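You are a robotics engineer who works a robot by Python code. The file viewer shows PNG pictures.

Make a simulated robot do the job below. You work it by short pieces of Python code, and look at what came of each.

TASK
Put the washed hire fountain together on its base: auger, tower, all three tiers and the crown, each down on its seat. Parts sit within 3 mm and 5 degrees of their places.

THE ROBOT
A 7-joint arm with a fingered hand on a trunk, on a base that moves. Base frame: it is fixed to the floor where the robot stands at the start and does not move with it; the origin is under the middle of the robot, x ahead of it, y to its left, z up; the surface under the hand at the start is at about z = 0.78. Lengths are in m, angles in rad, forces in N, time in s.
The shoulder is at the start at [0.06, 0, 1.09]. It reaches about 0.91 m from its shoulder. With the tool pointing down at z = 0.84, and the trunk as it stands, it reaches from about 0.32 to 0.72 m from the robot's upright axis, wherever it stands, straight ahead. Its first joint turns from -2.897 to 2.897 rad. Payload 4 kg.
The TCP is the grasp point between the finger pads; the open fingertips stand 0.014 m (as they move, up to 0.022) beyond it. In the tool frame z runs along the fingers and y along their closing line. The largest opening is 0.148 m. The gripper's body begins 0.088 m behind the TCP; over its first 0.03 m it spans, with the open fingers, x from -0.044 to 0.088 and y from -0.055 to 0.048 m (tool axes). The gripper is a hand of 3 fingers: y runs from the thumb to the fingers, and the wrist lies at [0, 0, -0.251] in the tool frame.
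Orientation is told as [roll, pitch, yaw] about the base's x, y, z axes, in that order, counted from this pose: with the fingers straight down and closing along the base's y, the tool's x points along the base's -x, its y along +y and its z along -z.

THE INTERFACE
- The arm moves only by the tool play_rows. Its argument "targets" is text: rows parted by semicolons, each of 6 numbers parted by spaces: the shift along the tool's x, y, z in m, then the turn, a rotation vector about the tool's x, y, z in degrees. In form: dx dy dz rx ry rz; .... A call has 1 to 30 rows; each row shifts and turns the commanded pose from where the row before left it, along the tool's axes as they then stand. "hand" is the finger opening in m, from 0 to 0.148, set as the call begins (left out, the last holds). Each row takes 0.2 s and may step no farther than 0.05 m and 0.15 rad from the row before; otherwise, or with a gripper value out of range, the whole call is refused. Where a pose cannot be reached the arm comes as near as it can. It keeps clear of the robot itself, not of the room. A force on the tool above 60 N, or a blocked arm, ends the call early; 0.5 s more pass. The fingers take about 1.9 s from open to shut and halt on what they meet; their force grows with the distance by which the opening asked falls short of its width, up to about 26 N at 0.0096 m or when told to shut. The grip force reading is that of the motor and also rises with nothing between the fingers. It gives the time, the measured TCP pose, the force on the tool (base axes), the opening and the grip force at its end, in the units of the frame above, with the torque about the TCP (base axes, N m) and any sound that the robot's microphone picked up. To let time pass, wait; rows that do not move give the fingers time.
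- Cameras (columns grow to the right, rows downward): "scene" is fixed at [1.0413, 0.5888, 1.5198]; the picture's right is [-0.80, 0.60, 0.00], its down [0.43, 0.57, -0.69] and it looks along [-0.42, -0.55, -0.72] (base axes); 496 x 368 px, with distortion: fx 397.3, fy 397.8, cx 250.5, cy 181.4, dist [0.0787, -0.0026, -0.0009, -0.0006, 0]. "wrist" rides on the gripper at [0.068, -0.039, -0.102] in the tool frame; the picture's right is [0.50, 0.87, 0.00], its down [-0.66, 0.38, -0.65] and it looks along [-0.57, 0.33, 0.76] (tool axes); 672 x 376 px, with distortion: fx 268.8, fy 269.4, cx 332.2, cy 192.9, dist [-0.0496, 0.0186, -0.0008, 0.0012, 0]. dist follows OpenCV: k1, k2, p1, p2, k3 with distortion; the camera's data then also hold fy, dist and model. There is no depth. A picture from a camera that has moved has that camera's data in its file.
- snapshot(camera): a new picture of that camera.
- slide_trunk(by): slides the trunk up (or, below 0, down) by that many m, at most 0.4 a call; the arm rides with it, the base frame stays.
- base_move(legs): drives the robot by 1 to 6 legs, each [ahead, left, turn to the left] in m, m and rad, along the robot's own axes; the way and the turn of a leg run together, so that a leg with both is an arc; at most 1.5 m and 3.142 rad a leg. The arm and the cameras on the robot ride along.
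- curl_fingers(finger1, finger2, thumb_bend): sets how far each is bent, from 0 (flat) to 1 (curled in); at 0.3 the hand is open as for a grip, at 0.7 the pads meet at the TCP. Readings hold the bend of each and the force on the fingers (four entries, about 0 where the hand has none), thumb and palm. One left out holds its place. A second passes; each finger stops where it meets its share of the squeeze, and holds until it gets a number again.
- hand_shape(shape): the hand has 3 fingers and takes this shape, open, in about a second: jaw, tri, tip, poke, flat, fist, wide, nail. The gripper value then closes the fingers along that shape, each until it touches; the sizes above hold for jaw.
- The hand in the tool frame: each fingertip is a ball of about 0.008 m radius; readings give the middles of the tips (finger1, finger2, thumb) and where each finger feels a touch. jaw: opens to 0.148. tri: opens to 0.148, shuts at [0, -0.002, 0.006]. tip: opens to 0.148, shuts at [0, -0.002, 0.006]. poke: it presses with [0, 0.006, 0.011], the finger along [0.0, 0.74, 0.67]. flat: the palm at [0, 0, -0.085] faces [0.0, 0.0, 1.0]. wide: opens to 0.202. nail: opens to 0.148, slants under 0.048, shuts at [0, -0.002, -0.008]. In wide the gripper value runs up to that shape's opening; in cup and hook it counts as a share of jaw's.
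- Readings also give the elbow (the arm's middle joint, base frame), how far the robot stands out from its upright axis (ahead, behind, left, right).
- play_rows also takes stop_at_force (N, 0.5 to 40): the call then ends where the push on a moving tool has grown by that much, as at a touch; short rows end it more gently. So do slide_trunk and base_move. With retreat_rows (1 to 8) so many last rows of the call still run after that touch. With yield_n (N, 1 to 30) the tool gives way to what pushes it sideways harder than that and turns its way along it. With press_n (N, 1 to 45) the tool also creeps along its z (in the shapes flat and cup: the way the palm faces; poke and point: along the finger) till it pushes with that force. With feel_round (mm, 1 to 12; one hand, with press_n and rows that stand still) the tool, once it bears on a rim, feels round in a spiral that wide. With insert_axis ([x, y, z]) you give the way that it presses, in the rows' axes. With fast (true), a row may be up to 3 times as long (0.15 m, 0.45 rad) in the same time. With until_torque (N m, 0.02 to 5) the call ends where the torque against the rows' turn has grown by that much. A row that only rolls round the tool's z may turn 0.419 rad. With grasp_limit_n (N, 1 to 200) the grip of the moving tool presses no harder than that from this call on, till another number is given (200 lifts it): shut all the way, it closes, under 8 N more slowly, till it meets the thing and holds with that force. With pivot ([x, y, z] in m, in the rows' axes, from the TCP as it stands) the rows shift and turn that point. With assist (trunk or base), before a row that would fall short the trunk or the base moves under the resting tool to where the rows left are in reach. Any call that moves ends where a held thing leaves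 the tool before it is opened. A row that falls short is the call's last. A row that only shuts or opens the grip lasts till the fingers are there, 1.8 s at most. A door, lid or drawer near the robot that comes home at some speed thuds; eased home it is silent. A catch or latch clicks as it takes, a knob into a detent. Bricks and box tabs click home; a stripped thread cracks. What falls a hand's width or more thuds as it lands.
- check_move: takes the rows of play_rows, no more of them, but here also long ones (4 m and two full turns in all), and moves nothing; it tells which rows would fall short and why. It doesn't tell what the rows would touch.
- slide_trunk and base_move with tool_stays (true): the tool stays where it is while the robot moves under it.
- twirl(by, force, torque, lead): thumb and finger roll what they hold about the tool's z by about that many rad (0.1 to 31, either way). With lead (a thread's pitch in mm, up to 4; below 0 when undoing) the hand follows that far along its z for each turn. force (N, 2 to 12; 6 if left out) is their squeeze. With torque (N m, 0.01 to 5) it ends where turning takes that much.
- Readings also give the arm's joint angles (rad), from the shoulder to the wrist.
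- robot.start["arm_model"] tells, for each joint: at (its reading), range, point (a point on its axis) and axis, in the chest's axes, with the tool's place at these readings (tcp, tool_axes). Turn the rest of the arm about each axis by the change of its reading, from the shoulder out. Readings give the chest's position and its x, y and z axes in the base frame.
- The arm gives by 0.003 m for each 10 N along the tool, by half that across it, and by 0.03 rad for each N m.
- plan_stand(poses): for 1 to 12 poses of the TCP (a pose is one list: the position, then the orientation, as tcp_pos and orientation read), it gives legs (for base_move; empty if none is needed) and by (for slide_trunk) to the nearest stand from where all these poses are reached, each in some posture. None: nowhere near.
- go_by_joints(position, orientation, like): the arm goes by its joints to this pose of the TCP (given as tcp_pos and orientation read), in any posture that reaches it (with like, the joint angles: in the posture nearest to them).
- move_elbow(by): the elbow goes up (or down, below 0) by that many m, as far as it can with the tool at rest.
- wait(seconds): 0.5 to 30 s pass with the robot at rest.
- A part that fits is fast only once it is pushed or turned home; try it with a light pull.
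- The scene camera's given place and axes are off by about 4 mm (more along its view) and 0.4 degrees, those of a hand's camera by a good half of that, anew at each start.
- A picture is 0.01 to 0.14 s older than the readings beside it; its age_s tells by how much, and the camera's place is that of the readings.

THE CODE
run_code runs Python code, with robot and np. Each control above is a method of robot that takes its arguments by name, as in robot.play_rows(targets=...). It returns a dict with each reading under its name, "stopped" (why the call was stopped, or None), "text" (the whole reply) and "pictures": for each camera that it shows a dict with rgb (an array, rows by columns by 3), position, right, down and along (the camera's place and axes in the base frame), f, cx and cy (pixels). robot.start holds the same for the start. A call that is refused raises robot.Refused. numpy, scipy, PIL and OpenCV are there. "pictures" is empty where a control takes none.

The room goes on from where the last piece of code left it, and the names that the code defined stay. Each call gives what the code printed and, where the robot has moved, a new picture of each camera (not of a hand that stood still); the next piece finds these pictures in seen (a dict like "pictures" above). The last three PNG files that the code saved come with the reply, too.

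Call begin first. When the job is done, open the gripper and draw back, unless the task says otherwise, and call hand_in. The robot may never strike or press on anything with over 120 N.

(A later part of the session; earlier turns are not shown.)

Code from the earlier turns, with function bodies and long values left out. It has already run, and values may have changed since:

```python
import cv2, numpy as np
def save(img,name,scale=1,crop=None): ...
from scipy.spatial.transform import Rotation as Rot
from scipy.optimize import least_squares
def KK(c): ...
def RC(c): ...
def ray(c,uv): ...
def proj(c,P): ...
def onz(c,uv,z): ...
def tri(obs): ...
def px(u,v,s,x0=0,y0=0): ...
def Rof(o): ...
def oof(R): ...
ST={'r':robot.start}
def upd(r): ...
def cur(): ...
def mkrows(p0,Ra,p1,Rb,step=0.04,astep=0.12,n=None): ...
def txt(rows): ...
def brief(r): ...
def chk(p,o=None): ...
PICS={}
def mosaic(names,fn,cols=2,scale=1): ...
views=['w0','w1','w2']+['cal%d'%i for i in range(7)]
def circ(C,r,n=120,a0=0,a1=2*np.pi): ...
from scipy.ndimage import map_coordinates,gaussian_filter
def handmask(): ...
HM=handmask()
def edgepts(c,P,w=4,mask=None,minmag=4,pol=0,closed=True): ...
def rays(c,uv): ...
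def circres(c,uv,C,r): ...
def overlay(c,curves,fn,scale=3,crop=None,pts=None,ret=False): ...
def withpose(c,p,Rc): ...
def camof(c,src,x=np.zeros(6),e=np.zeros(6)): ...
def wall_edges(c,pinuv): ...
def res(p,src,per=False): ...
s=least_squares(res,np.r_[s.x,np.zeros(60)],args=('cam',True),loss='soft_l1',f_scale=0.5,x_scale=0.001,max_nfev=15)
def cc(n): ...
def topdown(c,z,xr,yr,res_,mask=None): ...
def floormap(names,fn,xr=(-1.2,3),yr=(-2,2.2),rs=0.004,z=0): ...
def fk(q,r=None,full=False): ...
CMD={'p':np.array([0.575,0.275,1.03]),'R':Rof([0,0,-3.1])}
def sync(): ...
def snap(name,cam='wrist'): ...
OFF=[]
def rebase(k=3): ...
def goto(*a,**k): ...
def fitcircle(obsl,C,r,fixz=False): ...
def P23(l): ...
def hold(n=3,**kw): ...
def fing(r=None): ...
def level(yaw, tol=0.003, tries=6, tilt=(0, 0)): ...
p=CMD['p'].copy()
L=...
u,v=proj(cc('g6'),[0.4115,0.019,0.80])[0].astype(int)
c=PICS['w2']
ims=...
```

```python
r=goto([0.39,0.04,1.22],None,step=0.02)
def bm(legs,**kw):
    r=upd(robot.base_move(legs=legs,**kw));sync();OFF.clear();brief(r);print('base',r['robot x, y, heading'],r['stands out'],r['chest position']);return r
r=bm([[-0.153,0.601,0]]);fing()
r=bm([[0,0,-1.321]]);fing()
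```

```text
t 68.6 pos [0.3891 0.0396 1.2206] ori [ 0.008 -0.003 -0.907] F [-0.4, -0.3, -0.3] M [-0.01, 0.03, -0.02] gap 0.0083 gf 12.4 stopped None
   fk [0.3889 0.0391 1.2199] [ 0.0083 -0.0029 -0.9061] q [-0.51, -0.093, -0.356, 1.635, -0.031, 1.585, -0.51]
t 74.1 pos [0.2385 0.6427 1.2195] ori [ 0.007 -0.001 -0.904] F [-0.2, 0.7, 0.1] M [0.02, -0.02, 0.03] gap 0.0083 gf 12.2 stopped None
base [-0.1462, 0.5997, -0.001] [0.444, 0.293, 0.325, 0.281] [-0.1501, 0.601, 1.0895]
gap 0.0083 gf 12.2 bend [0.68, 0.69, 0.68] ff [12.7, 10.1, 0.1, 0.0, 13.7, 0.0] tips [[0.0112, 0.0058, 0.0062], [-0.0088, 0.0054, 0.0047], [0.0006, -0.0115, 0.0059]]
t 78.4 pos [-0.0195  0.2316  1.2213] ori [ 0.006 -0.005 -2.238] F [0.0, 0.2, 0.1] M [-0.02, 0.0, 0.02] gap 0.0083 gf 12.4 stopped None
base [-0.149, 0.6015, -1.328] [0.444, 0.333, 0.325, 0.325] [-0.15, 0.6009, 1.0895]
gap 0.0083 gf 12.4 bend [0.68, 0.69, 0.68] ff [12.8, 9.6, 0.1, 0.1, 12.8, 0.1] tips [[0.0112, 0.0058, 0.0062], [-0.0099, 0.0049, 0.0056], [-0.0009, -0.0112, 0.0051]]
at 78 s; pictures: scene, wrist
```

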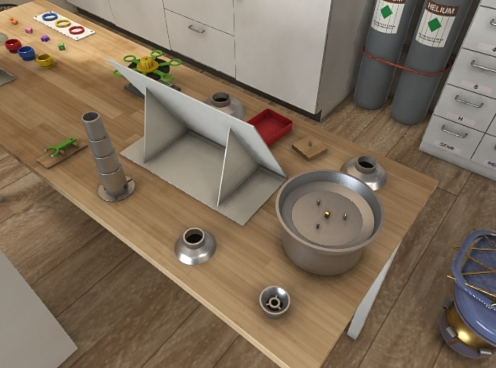

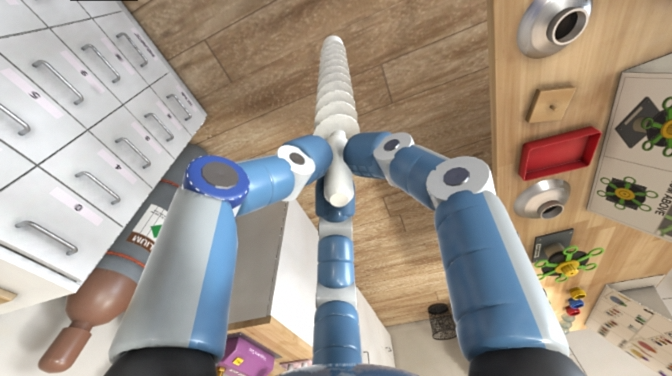

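```python
r=bm([[0.0,0.62,0]]);fing();c=snap('e1')
save(overlay(cc('e1'),[circ([0.6005,0.264,0.8794],0.0929),circ([0.6005,0.264,0.9041],0.1009),[[0.6008,0.264,0.888]]],None,2.3,ret=True),'a.png')
```

```text
t 83.7 pos [0.5987 0.381  1.2206] ori [ 0.007 -0.005 -2.244] F [0.6, 0.0, -1.1] M [-0.01, 0.03, -0.01] gap 0.0075 gf 12.8 stopped None
base [0.4705, 0.7512, -1.336] [0.444, 0.333, 0.325, 0.304] [0.4684, 0.7506, 1.0894]
gap 0.0075 gf 12.8 bend [0.68, 0.69, 0.68] ff [13.2, 10.0, 0.1, 0.0, 13.2, 0.1] tips [[0.0112, 0.0058, 0.0062], [-0.0099, 0.0049, 0.0056], [-0.0002, -0.011, 0.006]]
at 84 s; pictures: scene, wrist, a.png
```

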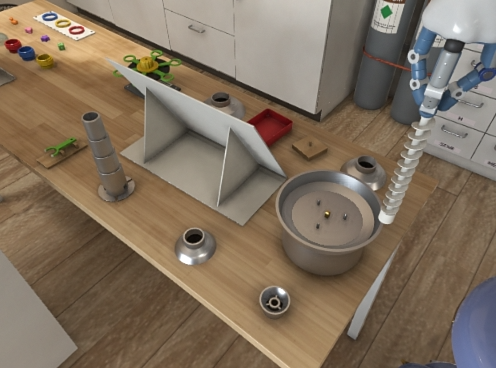

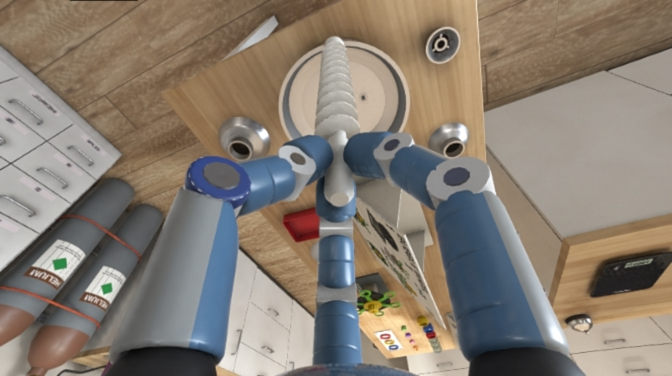

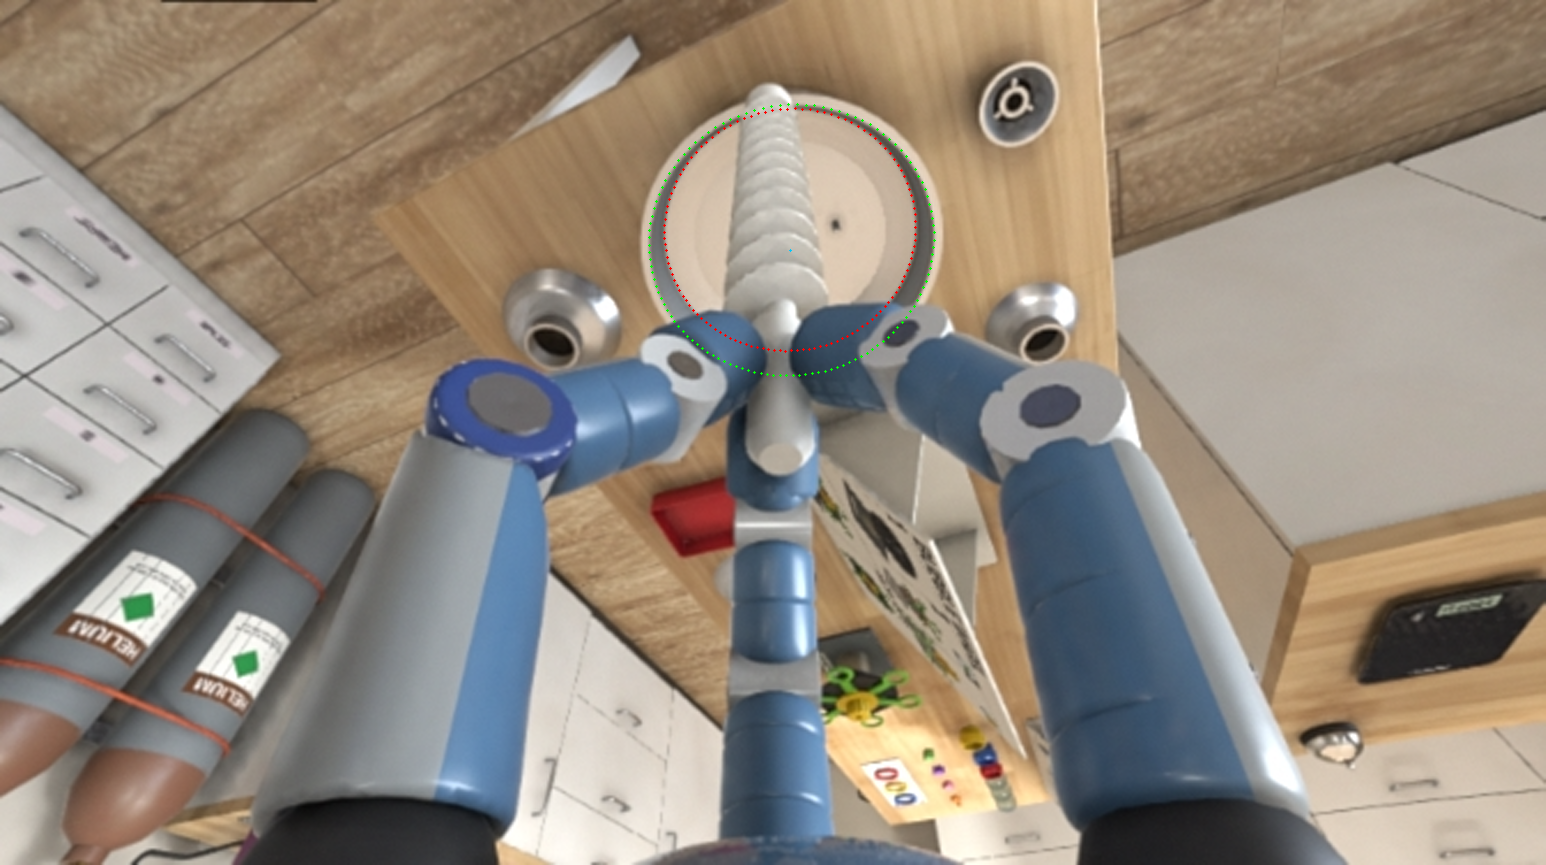

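```python
BA=s.x.copy()
def cba(n): 
    k=views.index(n);return camof(PICS[n],'cam',BA[:6],BA[13+6*k:19+6*k])
def darkc(c,P,w=9):
    u,v=proj(c,P)[0];u0,v0=int(round(u))-w,int(round(v))-w
    if v0<0: return None
    p=c['rgb'][v0:v0+2*w+1,u0:u0+2*w+1].astype(float).mean(2);bg=np.median(p);m=np.clip((bg-p)/bg-0.2,0,None)
    yy,xx=np.mgrid[:2*w+1,:2*w+1]
    return np.array([u0+(m*xx).sum()/m.sum(),v0+(m*yy).sum()/m.sum()])
STUD=[]
for P in ([0.575,0.290,0.878],[0.591,0.229,0.878],[0.637,0.274,0.878]):
    ob=[(cba(n),darkc(cba(n),P)) for n in views[1:]];ob=[o for o in ob if o[1] is not None]
    Q,rs=tri(ob);STUD.append(Q);print(Q,np.abs(rs).mean())
STUD=np.array(STUD);CEN=STUD.mean(0);print(CEN,np.linalg.norm(STUD[:,:2]-CEN[:2],axis=1),np.degrees(np.arctan2(*(STUD[:,:2]-CEN[:2]).T[::-1])))
print('floor',fitcircle([(cba(n),edgepts(cba(n),circ([0.6005,0.264,0.872],0.0725),w=3,mask=HM,minmag=3)[0]) for n in views[1:]],[0.6005,0.264,0.872],0.0725))
r=goto([0.6006,0.264,1.20],[0,0,-1.17],step=0.02,astep=0.08)
r=goto([0.6006,0.264,1.15],None,step=0.01,stop_at_force=3);fing()
snap('p1');snap('p1s','scene')
save(PICS['p1']['rgb'],'a.png',8,(260,0,410,120));save(PICS['p1s']['rgb'],'b.png',10,(285,150,375,245))
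```

```text
[0.5753 0.2899 0.8719] 0.36666666666666675
[0.5911 0.229  0.8734] 0.37222222222222223
[0.6355 0.273  0.8748] 0.275
[0.6006 0.264  0.8734] [0.0362 0.0363 0.036 ] [ 134.2902 -105.2185   14.5654]
floor (array([0.6005, 0.2641, 0.8726, 0.0719]), np.float64(0.14003198866774444))
t 87.0 pos [0.6004 0.2636 1.1993] ori [ 0.003 -0.001 -1.168] F [-0.4, -0.1, 0.0] M [-0.01, 0.02, -0.01] gap 0.0074 gf 12.3 stopped None
   fk [0.5995 0.2651 1.1991] [ 0.0014 -0.0004 -1.1674] q [-0.316, 0.269, -0.375, 1.293, 0.099, 1.597, -1.784]
t 89.4 pos [0.6013 0.2635 1.1494] ori [ 0.003 -0.002 -1.17 ] F [0.7, -0.5, -0.2] M [-0.01, 0.0, 0.01] gap 0.0074 gf 12.1 stopped None
   fk [0.601  0.2636 1.1498] [ 0.002  -0.001  -1.1699] q [-0.321, 0.265, -0.363, 1.45, 0.096, 1.443, -1.78]
gap 0.0074 gf 12.1 bend [0.68, 0.69, 0.68] ff [12.9, 10.5, 0.1, 0.1, 13.0, 0.1] tips [[0.0114, 0.0069, 0.006], [-0.0099, 0.0049, 0.0056], [0.0002, -0.01, 0.006]]
at 89 s; pictures: scene, wrist, a.png, b.png
```

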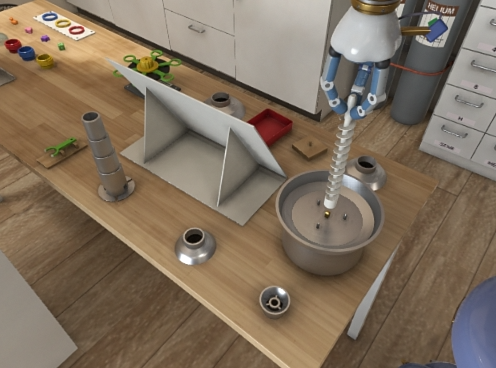

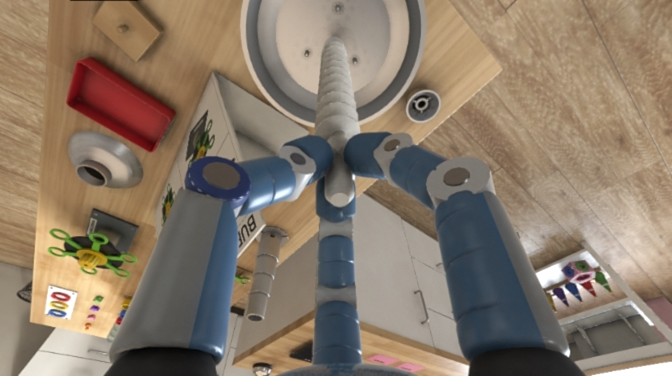

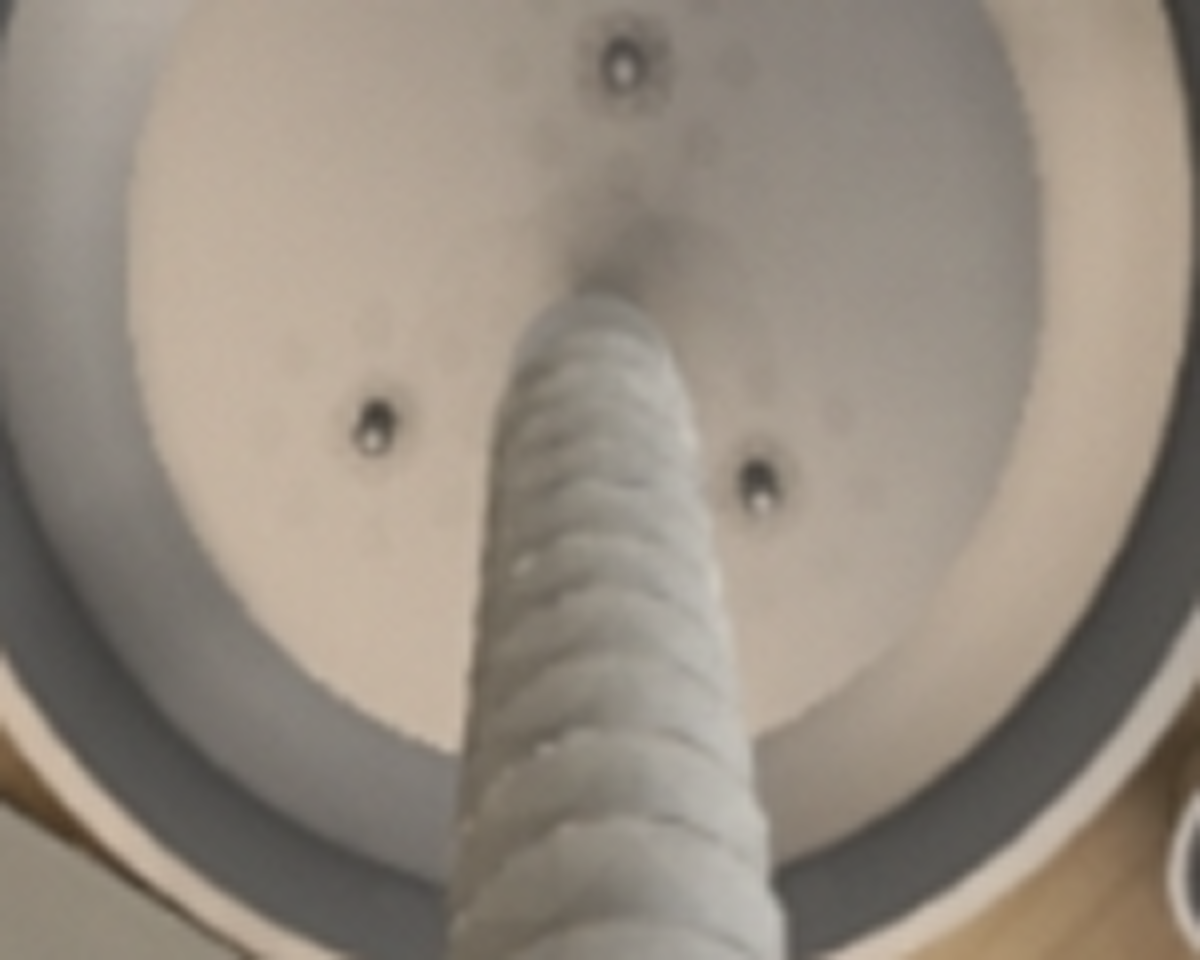

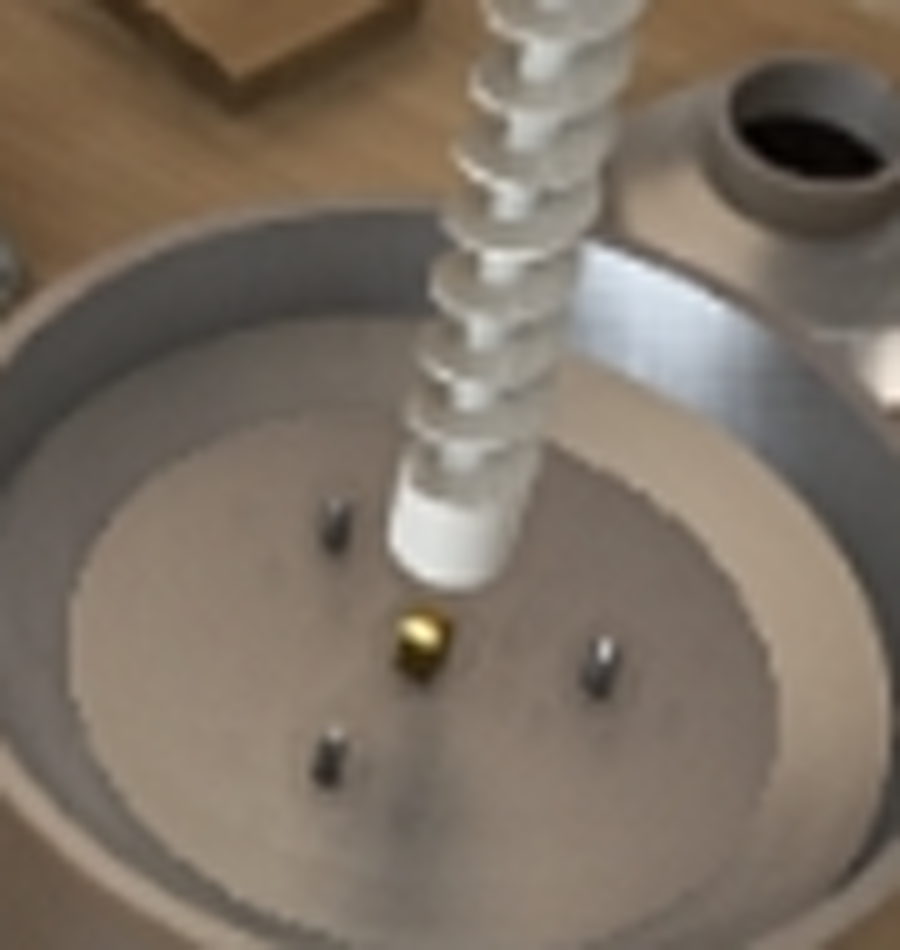

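```python
FC=np.array([0.6006,0.2640])
BOWL=[(0.8726,0.0719,0),(0.8794,0.0929,0),(0.9041,0.1009,0)]
def adj(c,e): return withpose(c,c['position']+e[:3],Rot.from_rotvec(e[3:]).as_matrix()@RC(c))
def register(c,mask=None,sp=0.001,sr=0.002,extra=[],circs=None,w=3,it=2):
    e=np.zeros(6);circs=circs or BOWL
    for k in range(it):
        c1=adj(c,e);E=[edgepts(c1,circ([*FC,z],r),w=w if k==0 else 2,mask=mask,minmag=4)[0] for z,r,_ in circs]
        def f(e):
            c2=adj(c,e);return np.concatenate([circres(c2,uv,[*FC,z],r) for uv,(z,r,_) in zip(E,circs) if len(uv)]+[2*(proj(c2,P)[0]-uv) for P,uv in extra]+[0.5*e/np.array([sp]*3+[sr]*3)])
        s_=least_squares(f,e,x_scale=0.001,loss='soft_l1',f_scale=0.3);e=s_.x
    return adj(c,e),e,np.median(abs(s_.fun)),[len(x) for x in E]
ex=[([0.4112,0.019,1.0485],px(966,182,3)),([0.894,-0.1618,1.0019],px(205,130,8,65,100)),([0.6764,0.1112,1.0428],px(760,378,3)),([0.3646,0.1742,0.822],px(1098,487,3)),([0.5043,-0.276,0.8275],px(660,292,3)),([0.6006,0.264,0.888],px(423,630,10,285,150))]
S=PICS['s0']
e0=least_squares(lambda e:np.concatenate([(proj(adj(S,e),P)[0]-uv) for P,uv in ex]+[0.5*e/np.array([.004]*3+[.007]*3)]),np.zeros(6),x_scale=0.001);print(e0.x,e0.fun)
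SC,e,m,k=register(adj(S,e0.x),sp=0.004,sr=0.007,extra=ex,w=2);print(e,m,k)
def sc(n):
    d=dict(SC);d['rgb']=PICS[n]['rgb'];return d
def heldmask(c,r=0.016,L=0.25):
    m=np.zeros((376,672),np.uint8);m[128:,:]=1
    R=Rof(c['ori']);pts=np.vstack([proj(c,circ(c['tcp']+R@[0,0,z],r,24)) for z in (0.02,L)])
    cv2.fillConvexPoly(m,cv2.convexHull(pts.astype(np.int32)),1);return m>0
c=cc('p1');W,e,m,k=register(c,heldmask(c));print(e,m,k)
zb=c['tcp'][2]-0.242
cv=[circ([*FC,zb],0.010,36),circ([*FC,0.8726],0.0719),[[*FC,z] for z in np.arange(0.872,1.15,0.004)],STUD]
overlay(W,cv,'a.png',8,(260,0,410,120));overlay(sc('p1s'),cv,'b.png',10,(285,150,375,245))
```

```text
[-0.0031 -0.0057 -0.0055  0.0028  0.0017  0.002 ] [-0.3409 -0.0417  0.1135 -0.6285 -0.3449  1.4841  0.1765  0.3983  0.1299  0.2159  0.3094 -1.4501 -0.3876 -0.7115 -0.6831  0.2029  0.1196  0.1438]
[ 0.0001 -0.0016  0.0011  0.0002 -0.0016 -0.002 ] 0.1358628337878519 [103, 92, 95]
[-0.0002  0.0002  0.0002 -0.0004  0.0007  0.    ] 0.09070937998196352 [59, 62, 62]
at 89 s; pictures: a.png, b.png
```

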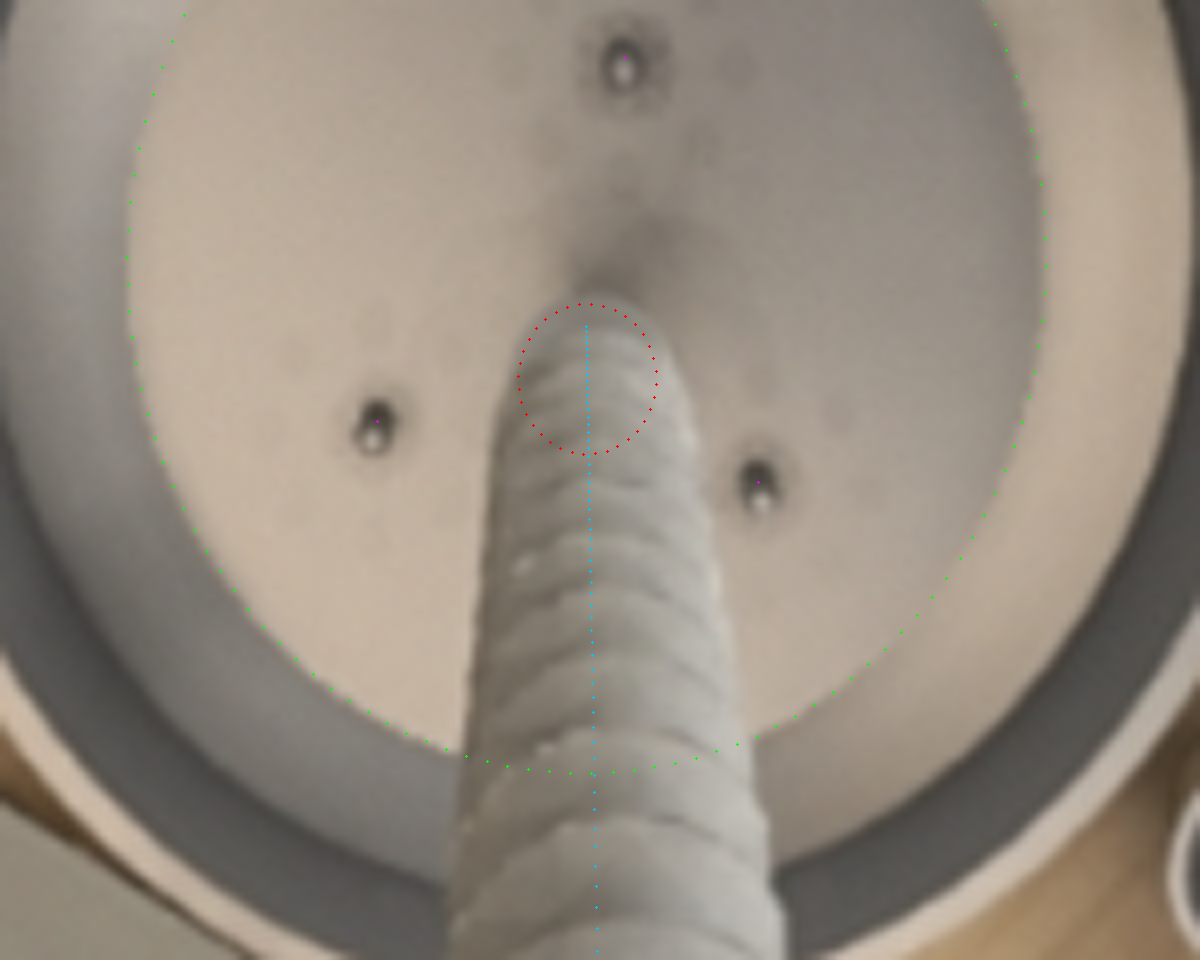

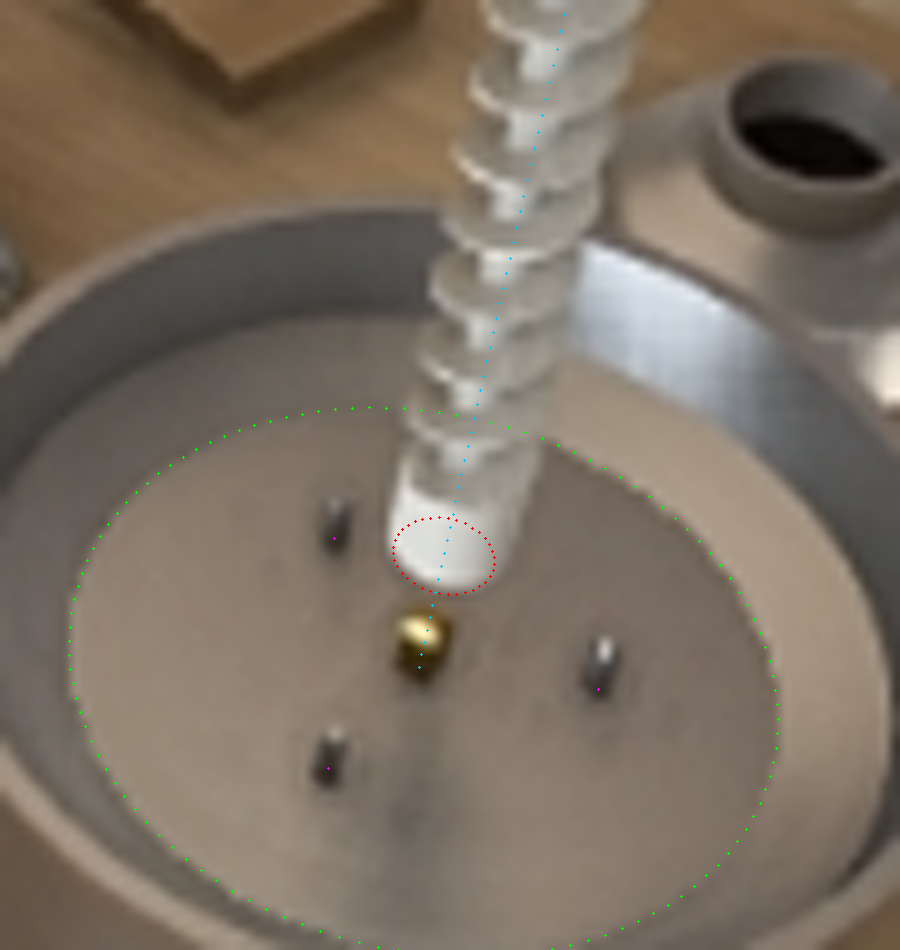

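```python
def show_aug(n,L=0.242):
    snap(n);snap(n+'s','scene');c=cc(n);W,e,m,k=register(c,heldmask(c));zb=c['tcp'][2]-L
    cv=[circ([*FC,zb],0.0112,36),circ([*FC,0.8726],0.0719),[[*FC,z] for z in np.arange(0.872,1.15,0.004)],STUD]
    a=overlay(W,cv,None,10,(295,5,375,85),ret=True);b=overlay(sc(n+'s'),cv,None,16,(304,180,354,230),ret=True)
    mosaic([a,b],'a.png');print('zb',zb,e)
r=goto([0.6006,0.2629,1.134],None,step=0.004,stop_at_force=2.5)
show_aug('p2')
```

```text
t 90.9 pos [0.6005 0.263  1.1348] ori [ 0.003 -0.001 -1.17 ] F [0.3, -0.6, -1.0] M [0.0, -0.02, -0.02] gap 0.0072 gf 12.2 stopped None
   fk [0.5996 0.2628 1.1337] [ 0.0008  0.0001 -1.1702] q [-0.318, 0.269, -0.36, 1.494, 0.096, 1.396, -1.784]
zb 0.8928 [-0.0002 -0.     -0.     -0.0008  0.0011 -0.    ]
at 91 s; pictures: scene, wrist, a.png
```

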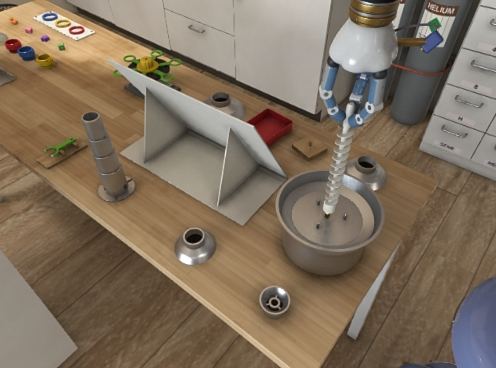

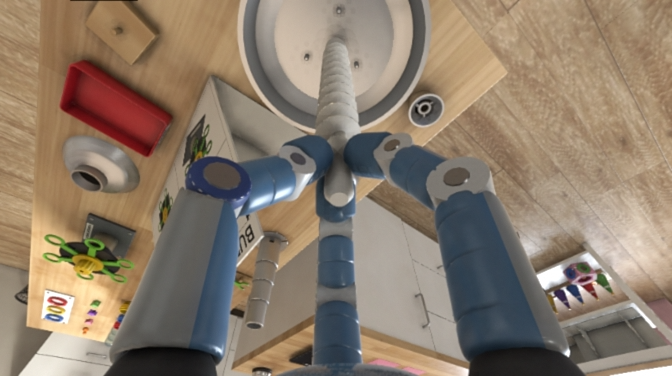

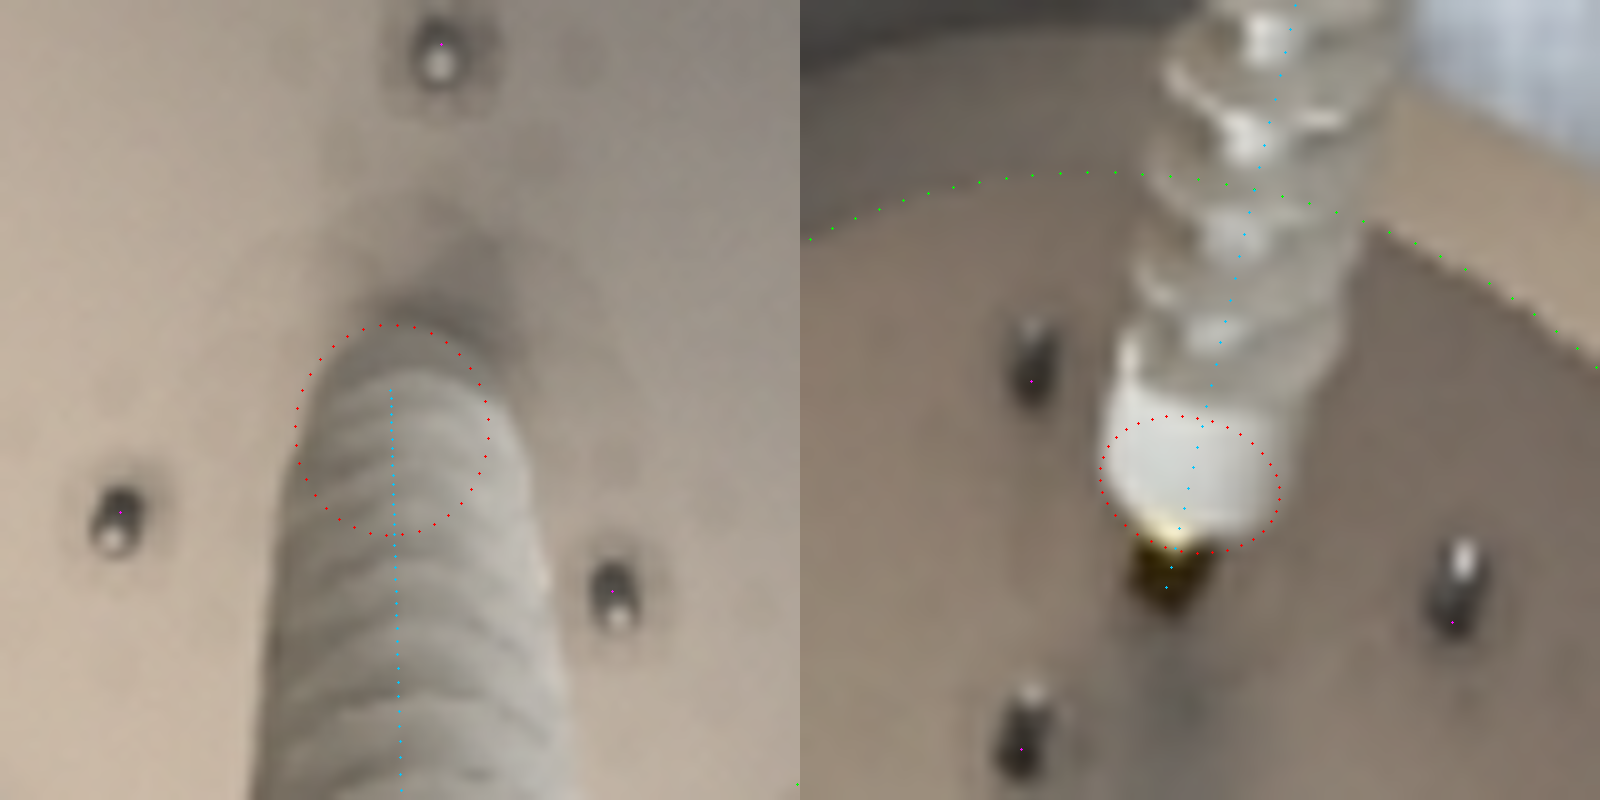

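```python
r=goto(CMD['p']+[-0.0003,-0.001,-0.001],None)
r=goto([*CMD['p'][:2],1.117],None,step=0.001,stop_at_force=2.0)
print(r['text'][:400]);r=hold(4);print(r['mean force'],r['tcp_pos']);fing()
show_aug('p3')
```

```text
t 91.6 pos [0.6    0.2617 1.1326] ori [ 0.003 -0.001 -1.17 ] F [0.8, 0.4, -0.6] M [0.03, 0.02, -0.01] gap 0.0076 gf 12.6 stopped None
   fk [0.5998 0.261  1.1324] [ 0.0008 -0.0012 -1.1713] q [-0.316, 0.274, -0.36, 1.491, 0.098, 1.393, -1.785]
SYNC 
t 94.5 pos [0.6013 0.2613 1.1245] ori [ 0.003 -0.002 -1.17 ] F [0.5, 0.2, 0.9] M [-0.02, -0.01, 0.02] gap 0.0084 gf 14.1 stopped stopped in row 12: the force on the tool changed by as much as was asked; the commanded pose now lies on the row's line, as far along as the tool got
   fk [0.6006 0.2616 1.1244] [ 0.0009 -0.0002 -1.1695] q [-0.316, 0.276, -0.356, 1.513, 0.098, 1.37, -1.785]
clock: 94.5
tcp_pos: [0.6013, 0.2613, 1.1245]
orientation: [0.003, -0.002, -1.17]
force: [0.5, 0.2, 0.9]
moment: [-0.02, -0.01, 0.02]
finger_gap: 0.0084
gripper_force: 14.1
shape: tri
bend: [0.68, 0.69, 0.68]
finger forces: [14.3, 11.8, 0.1, 0.1, 14.2, 0.0]
fingertips: [[0.011, 0.0058, 0.006], [-0.0086, 0.0055, 0.005], [-0.0003, -0.0113, 0.0047]]
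touch: [[0.0073, 0.0036, 0.0063], [-0.004, 0.0027, 
[-0.19, -0.26, 0.8] [0.6012, 0.2613, 1.1247]
gap 0.0079 gf 12.6 bend [0.68, 0.69, 0.68] ff [12.9, 10.5, 0.0, 0.0, 13.0, 0.0] tips [[0.011, 0.0058, 0.006], [-0.0104, 0.0048, 0.0052], [0.0003, -0.0106, 0.0055]]
zb 0.8827 [-0.0004  0.0008  0.0005  0.0001  0.0007  0.0001]
at 96 s; pictures: scene, wrist, a.png
```

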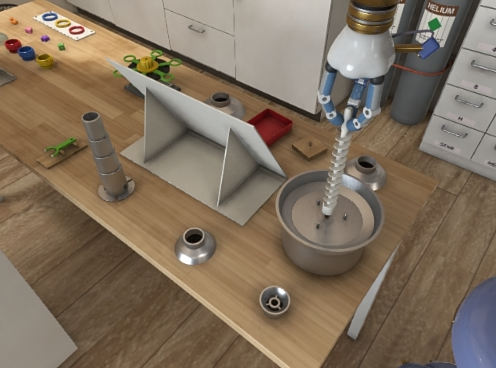

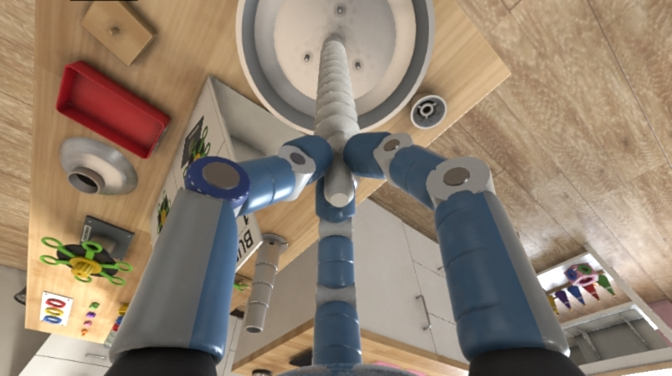

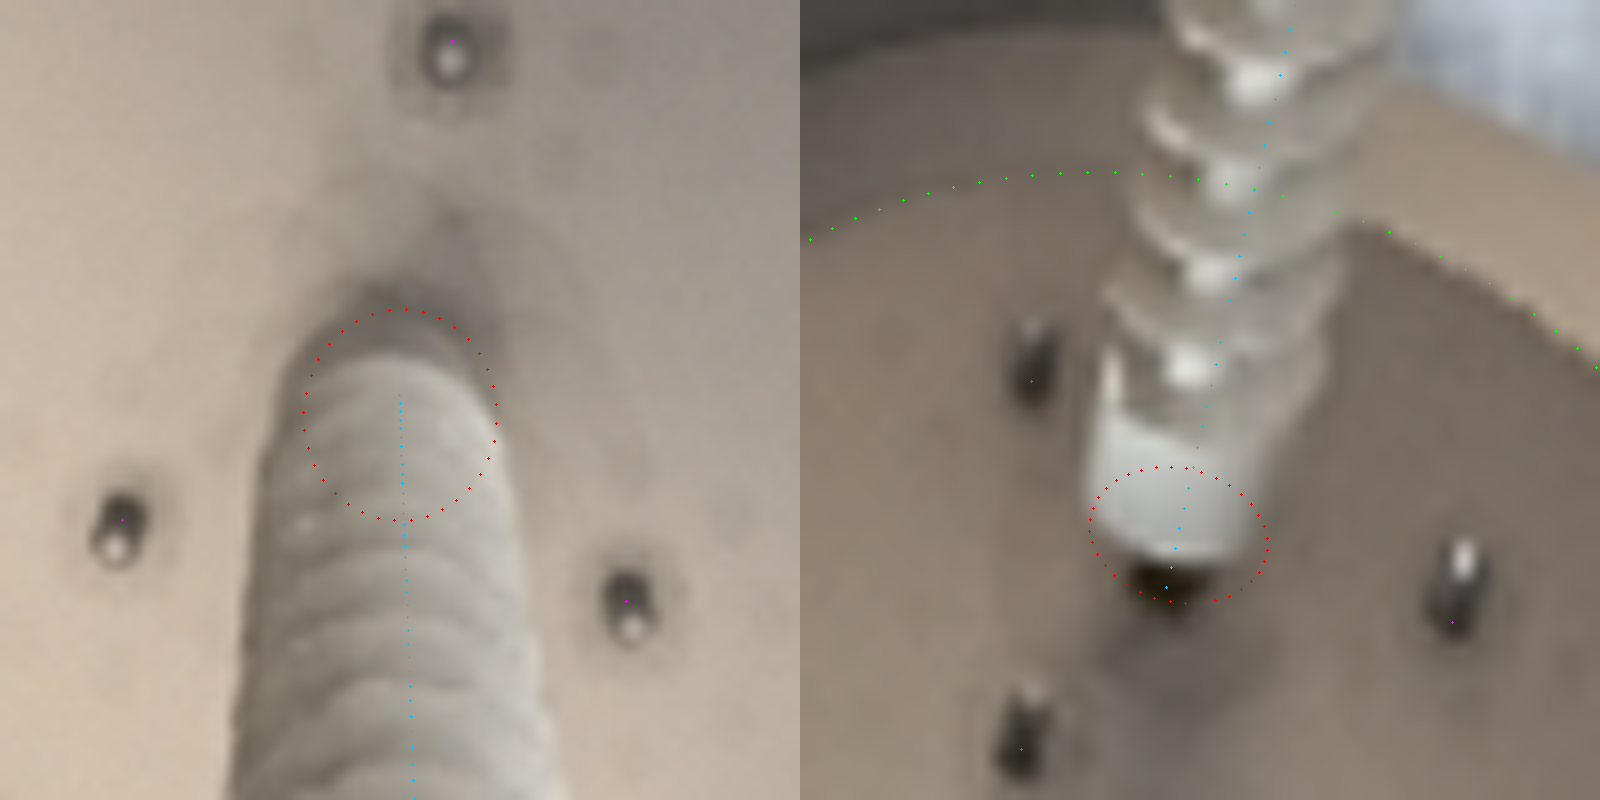

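```python
ims=[cv2.resize(PICS[n]['rgb'][20:230,295:380],None,fx=5,fy=5,interpolation=cv2.INTER_CUBIC) for n in ('g2','p1','p2','p3')]
for im in ims:
    for y in range(0,im.shape[0],100): im[y,::4]=(255,0,0)
    im[::4,210]=(255,0,0)
mosaic(ims,'a.png',4)
ims=[overlay(sc(n),[[[*FC,z] for z in np.arange(0.872,1.15,0.01)]],None,8,(310,100,365,230),ret=True) for n in ('p1s','p2s','p3s')]
mosaic(ims,'b.png',3)
```

```text
at 96 s; pictures: a.png, b.png
```

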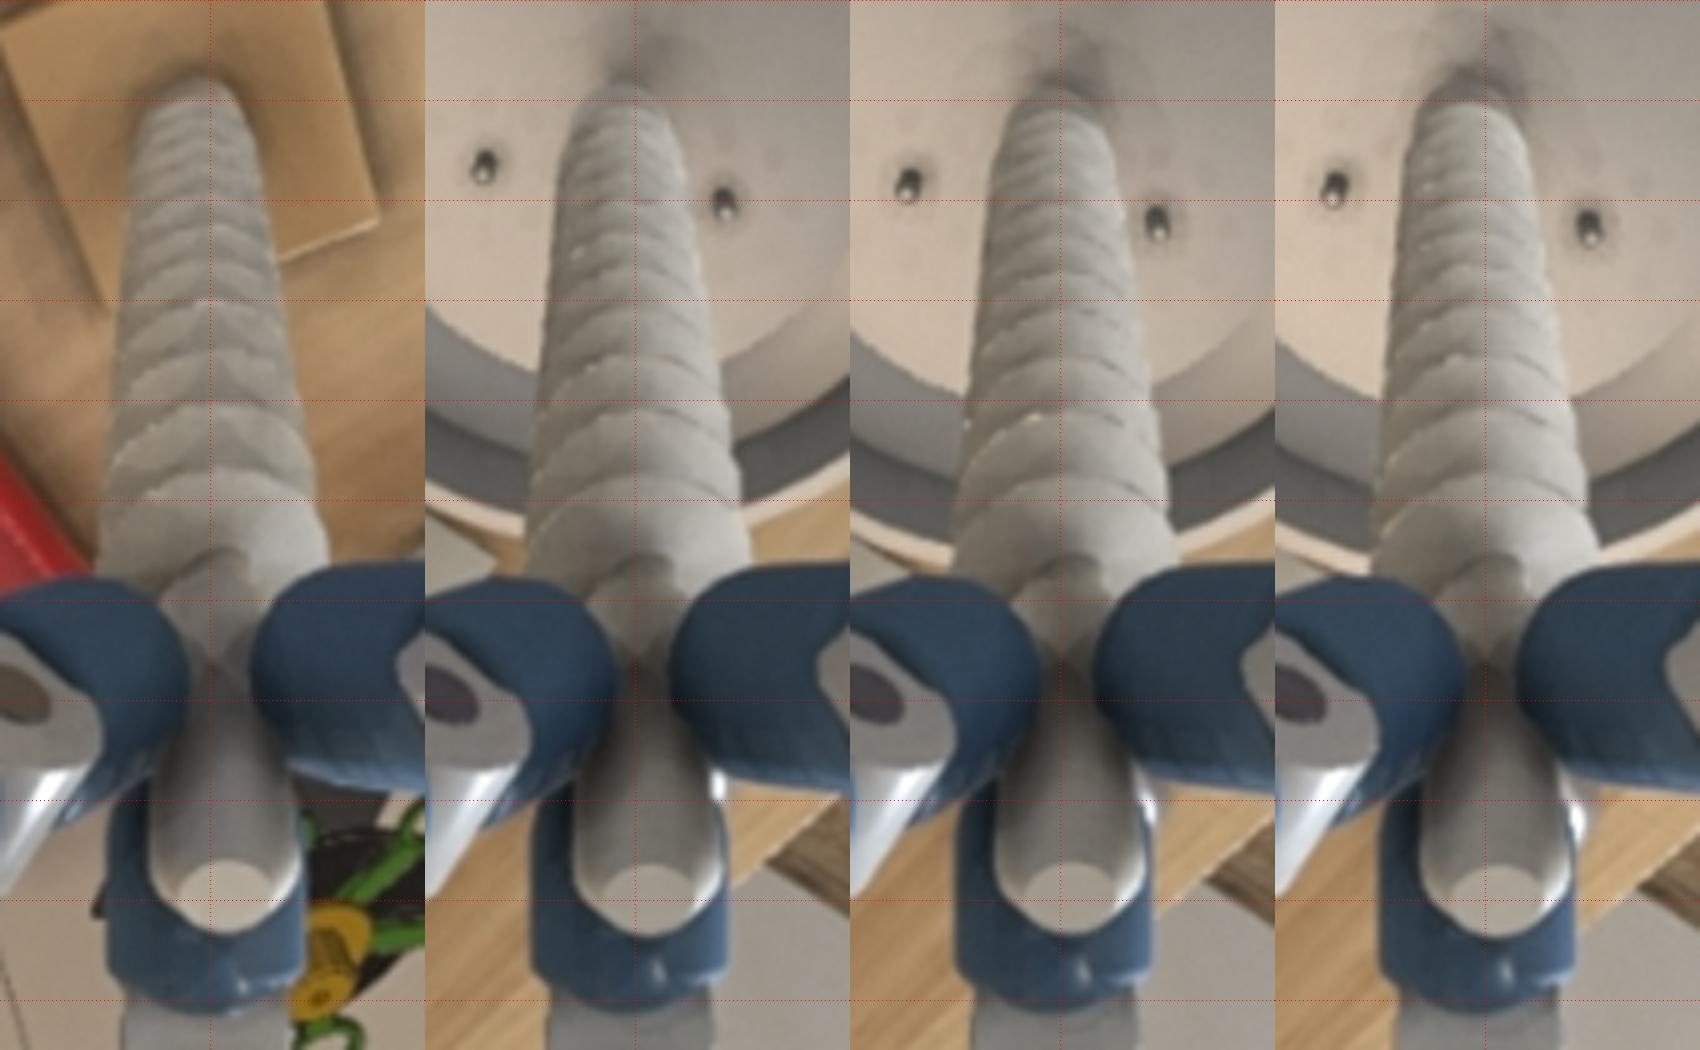

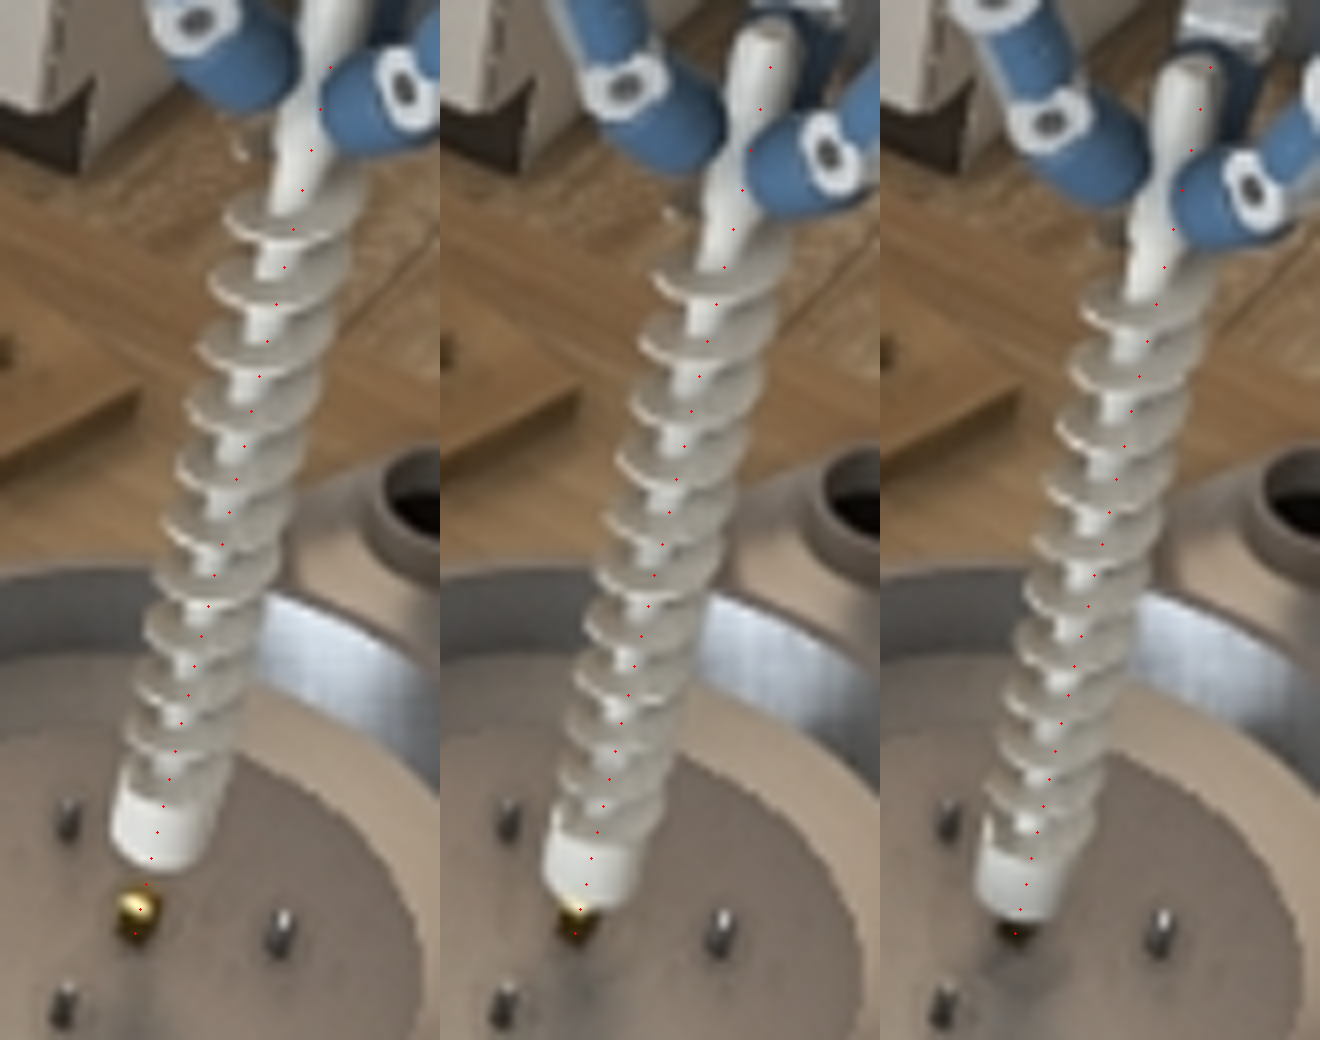

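```python
def aug_off(n,L=0.239):
    # sideways offset (mm, along the wrist picture's right) of the auger's outline from the pin's axis, by height
    c=cc(n);W,e,m,k=register(c,heldmask(c));g=gaussian_filter(c['rgb'].astype(float),(0.8,0.5,0));sat=(g[...,0]-g[...,2])/g.sum(2)
    out=[]
    for z in c['tcp'][2]-np.array([0.21,0.19,0.17,0.15,0.13]):
        u,v=proj(W,[*FC,z])[0];rr=W['right'].copy();rr[2]=0
        sc_=(proj(W,np.r_[FC,z]+0.001*rr)[0]-[u,v])[0]
        xs=np.arange(-20,20.01,0.1);pr=np.mean([map_coordinates(g.mean(2),[np.full(len(xs),v+dv),u+xs*sc_],order=3) for dv in range(-3,4)],0)
        d=np.abs(gaussian_filter(np.gradient(pr,xs),3))
        l=xs[(xs>-18)&(xs<-8)][np.argmax(d[(xs>-18)&(xs<-8)])];r_=xs[(xs<18)&(xs>8)][np.argmax(d[(xs<18)&(xs>8)])]
        out.append((round((l+r_)/2,1),round(r_-l,1)))
    return np.array(out).T
for n in('p1','p2','p3'):print(n,aug_off(n))
CMD['p']=np.array([0.6003,0.2619,1.1245])
r=goto([0.6003,0.2622,1.131],None,step=0.002)
for i in range(3):
    snap('q%d'%i);print(aug_off('q%d'%i)[0]);upd(robot.wait(seconds=0.6))
show_aug('p4',0.239)
```

```text
p1 [[ 0.7  2.5  1.   1.1  1.2]
 [27.4 30.8 27.2 27.1 27.4]]
p2 [[ 1.3  1.6  2.8  1.3 -2.2]
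 [27.  27.9 30.3 27.4 20.4]]
p3 [[-2.1 -1.9  1.2 -1.7 -1.6]
 [27.5 27.3 33.5 27.  27.2]]
t 97.1 pos [0.6013 0.262  1.1313] ori [ 0.003 -0.001 -1.17 ] F [0.0, 0.7, 0.3] M [0.0, 0.02, 0.01] gap 0.0076 gf 12.7 stopped None
   fk [0.5996 0.2624 1.1317] [ 0.0011  0.0003 -1.1696] q [-0.314, 0.271, -0.356, 1.497, 0.096, 1.391, -1.785]
[ 1.1  1.3  2.6  0.8 -2.3]
[-0.6 -0.7  2.  -0.5 -0.4]
[-0.7 -0.7  1.9 -0.4 -0.4]
zb 0.8923 [ 0.      0.0007  0.0005 -0.0001  0.0003  0.0001]
at 99 s; pictures: scene, wrist, a.png
```

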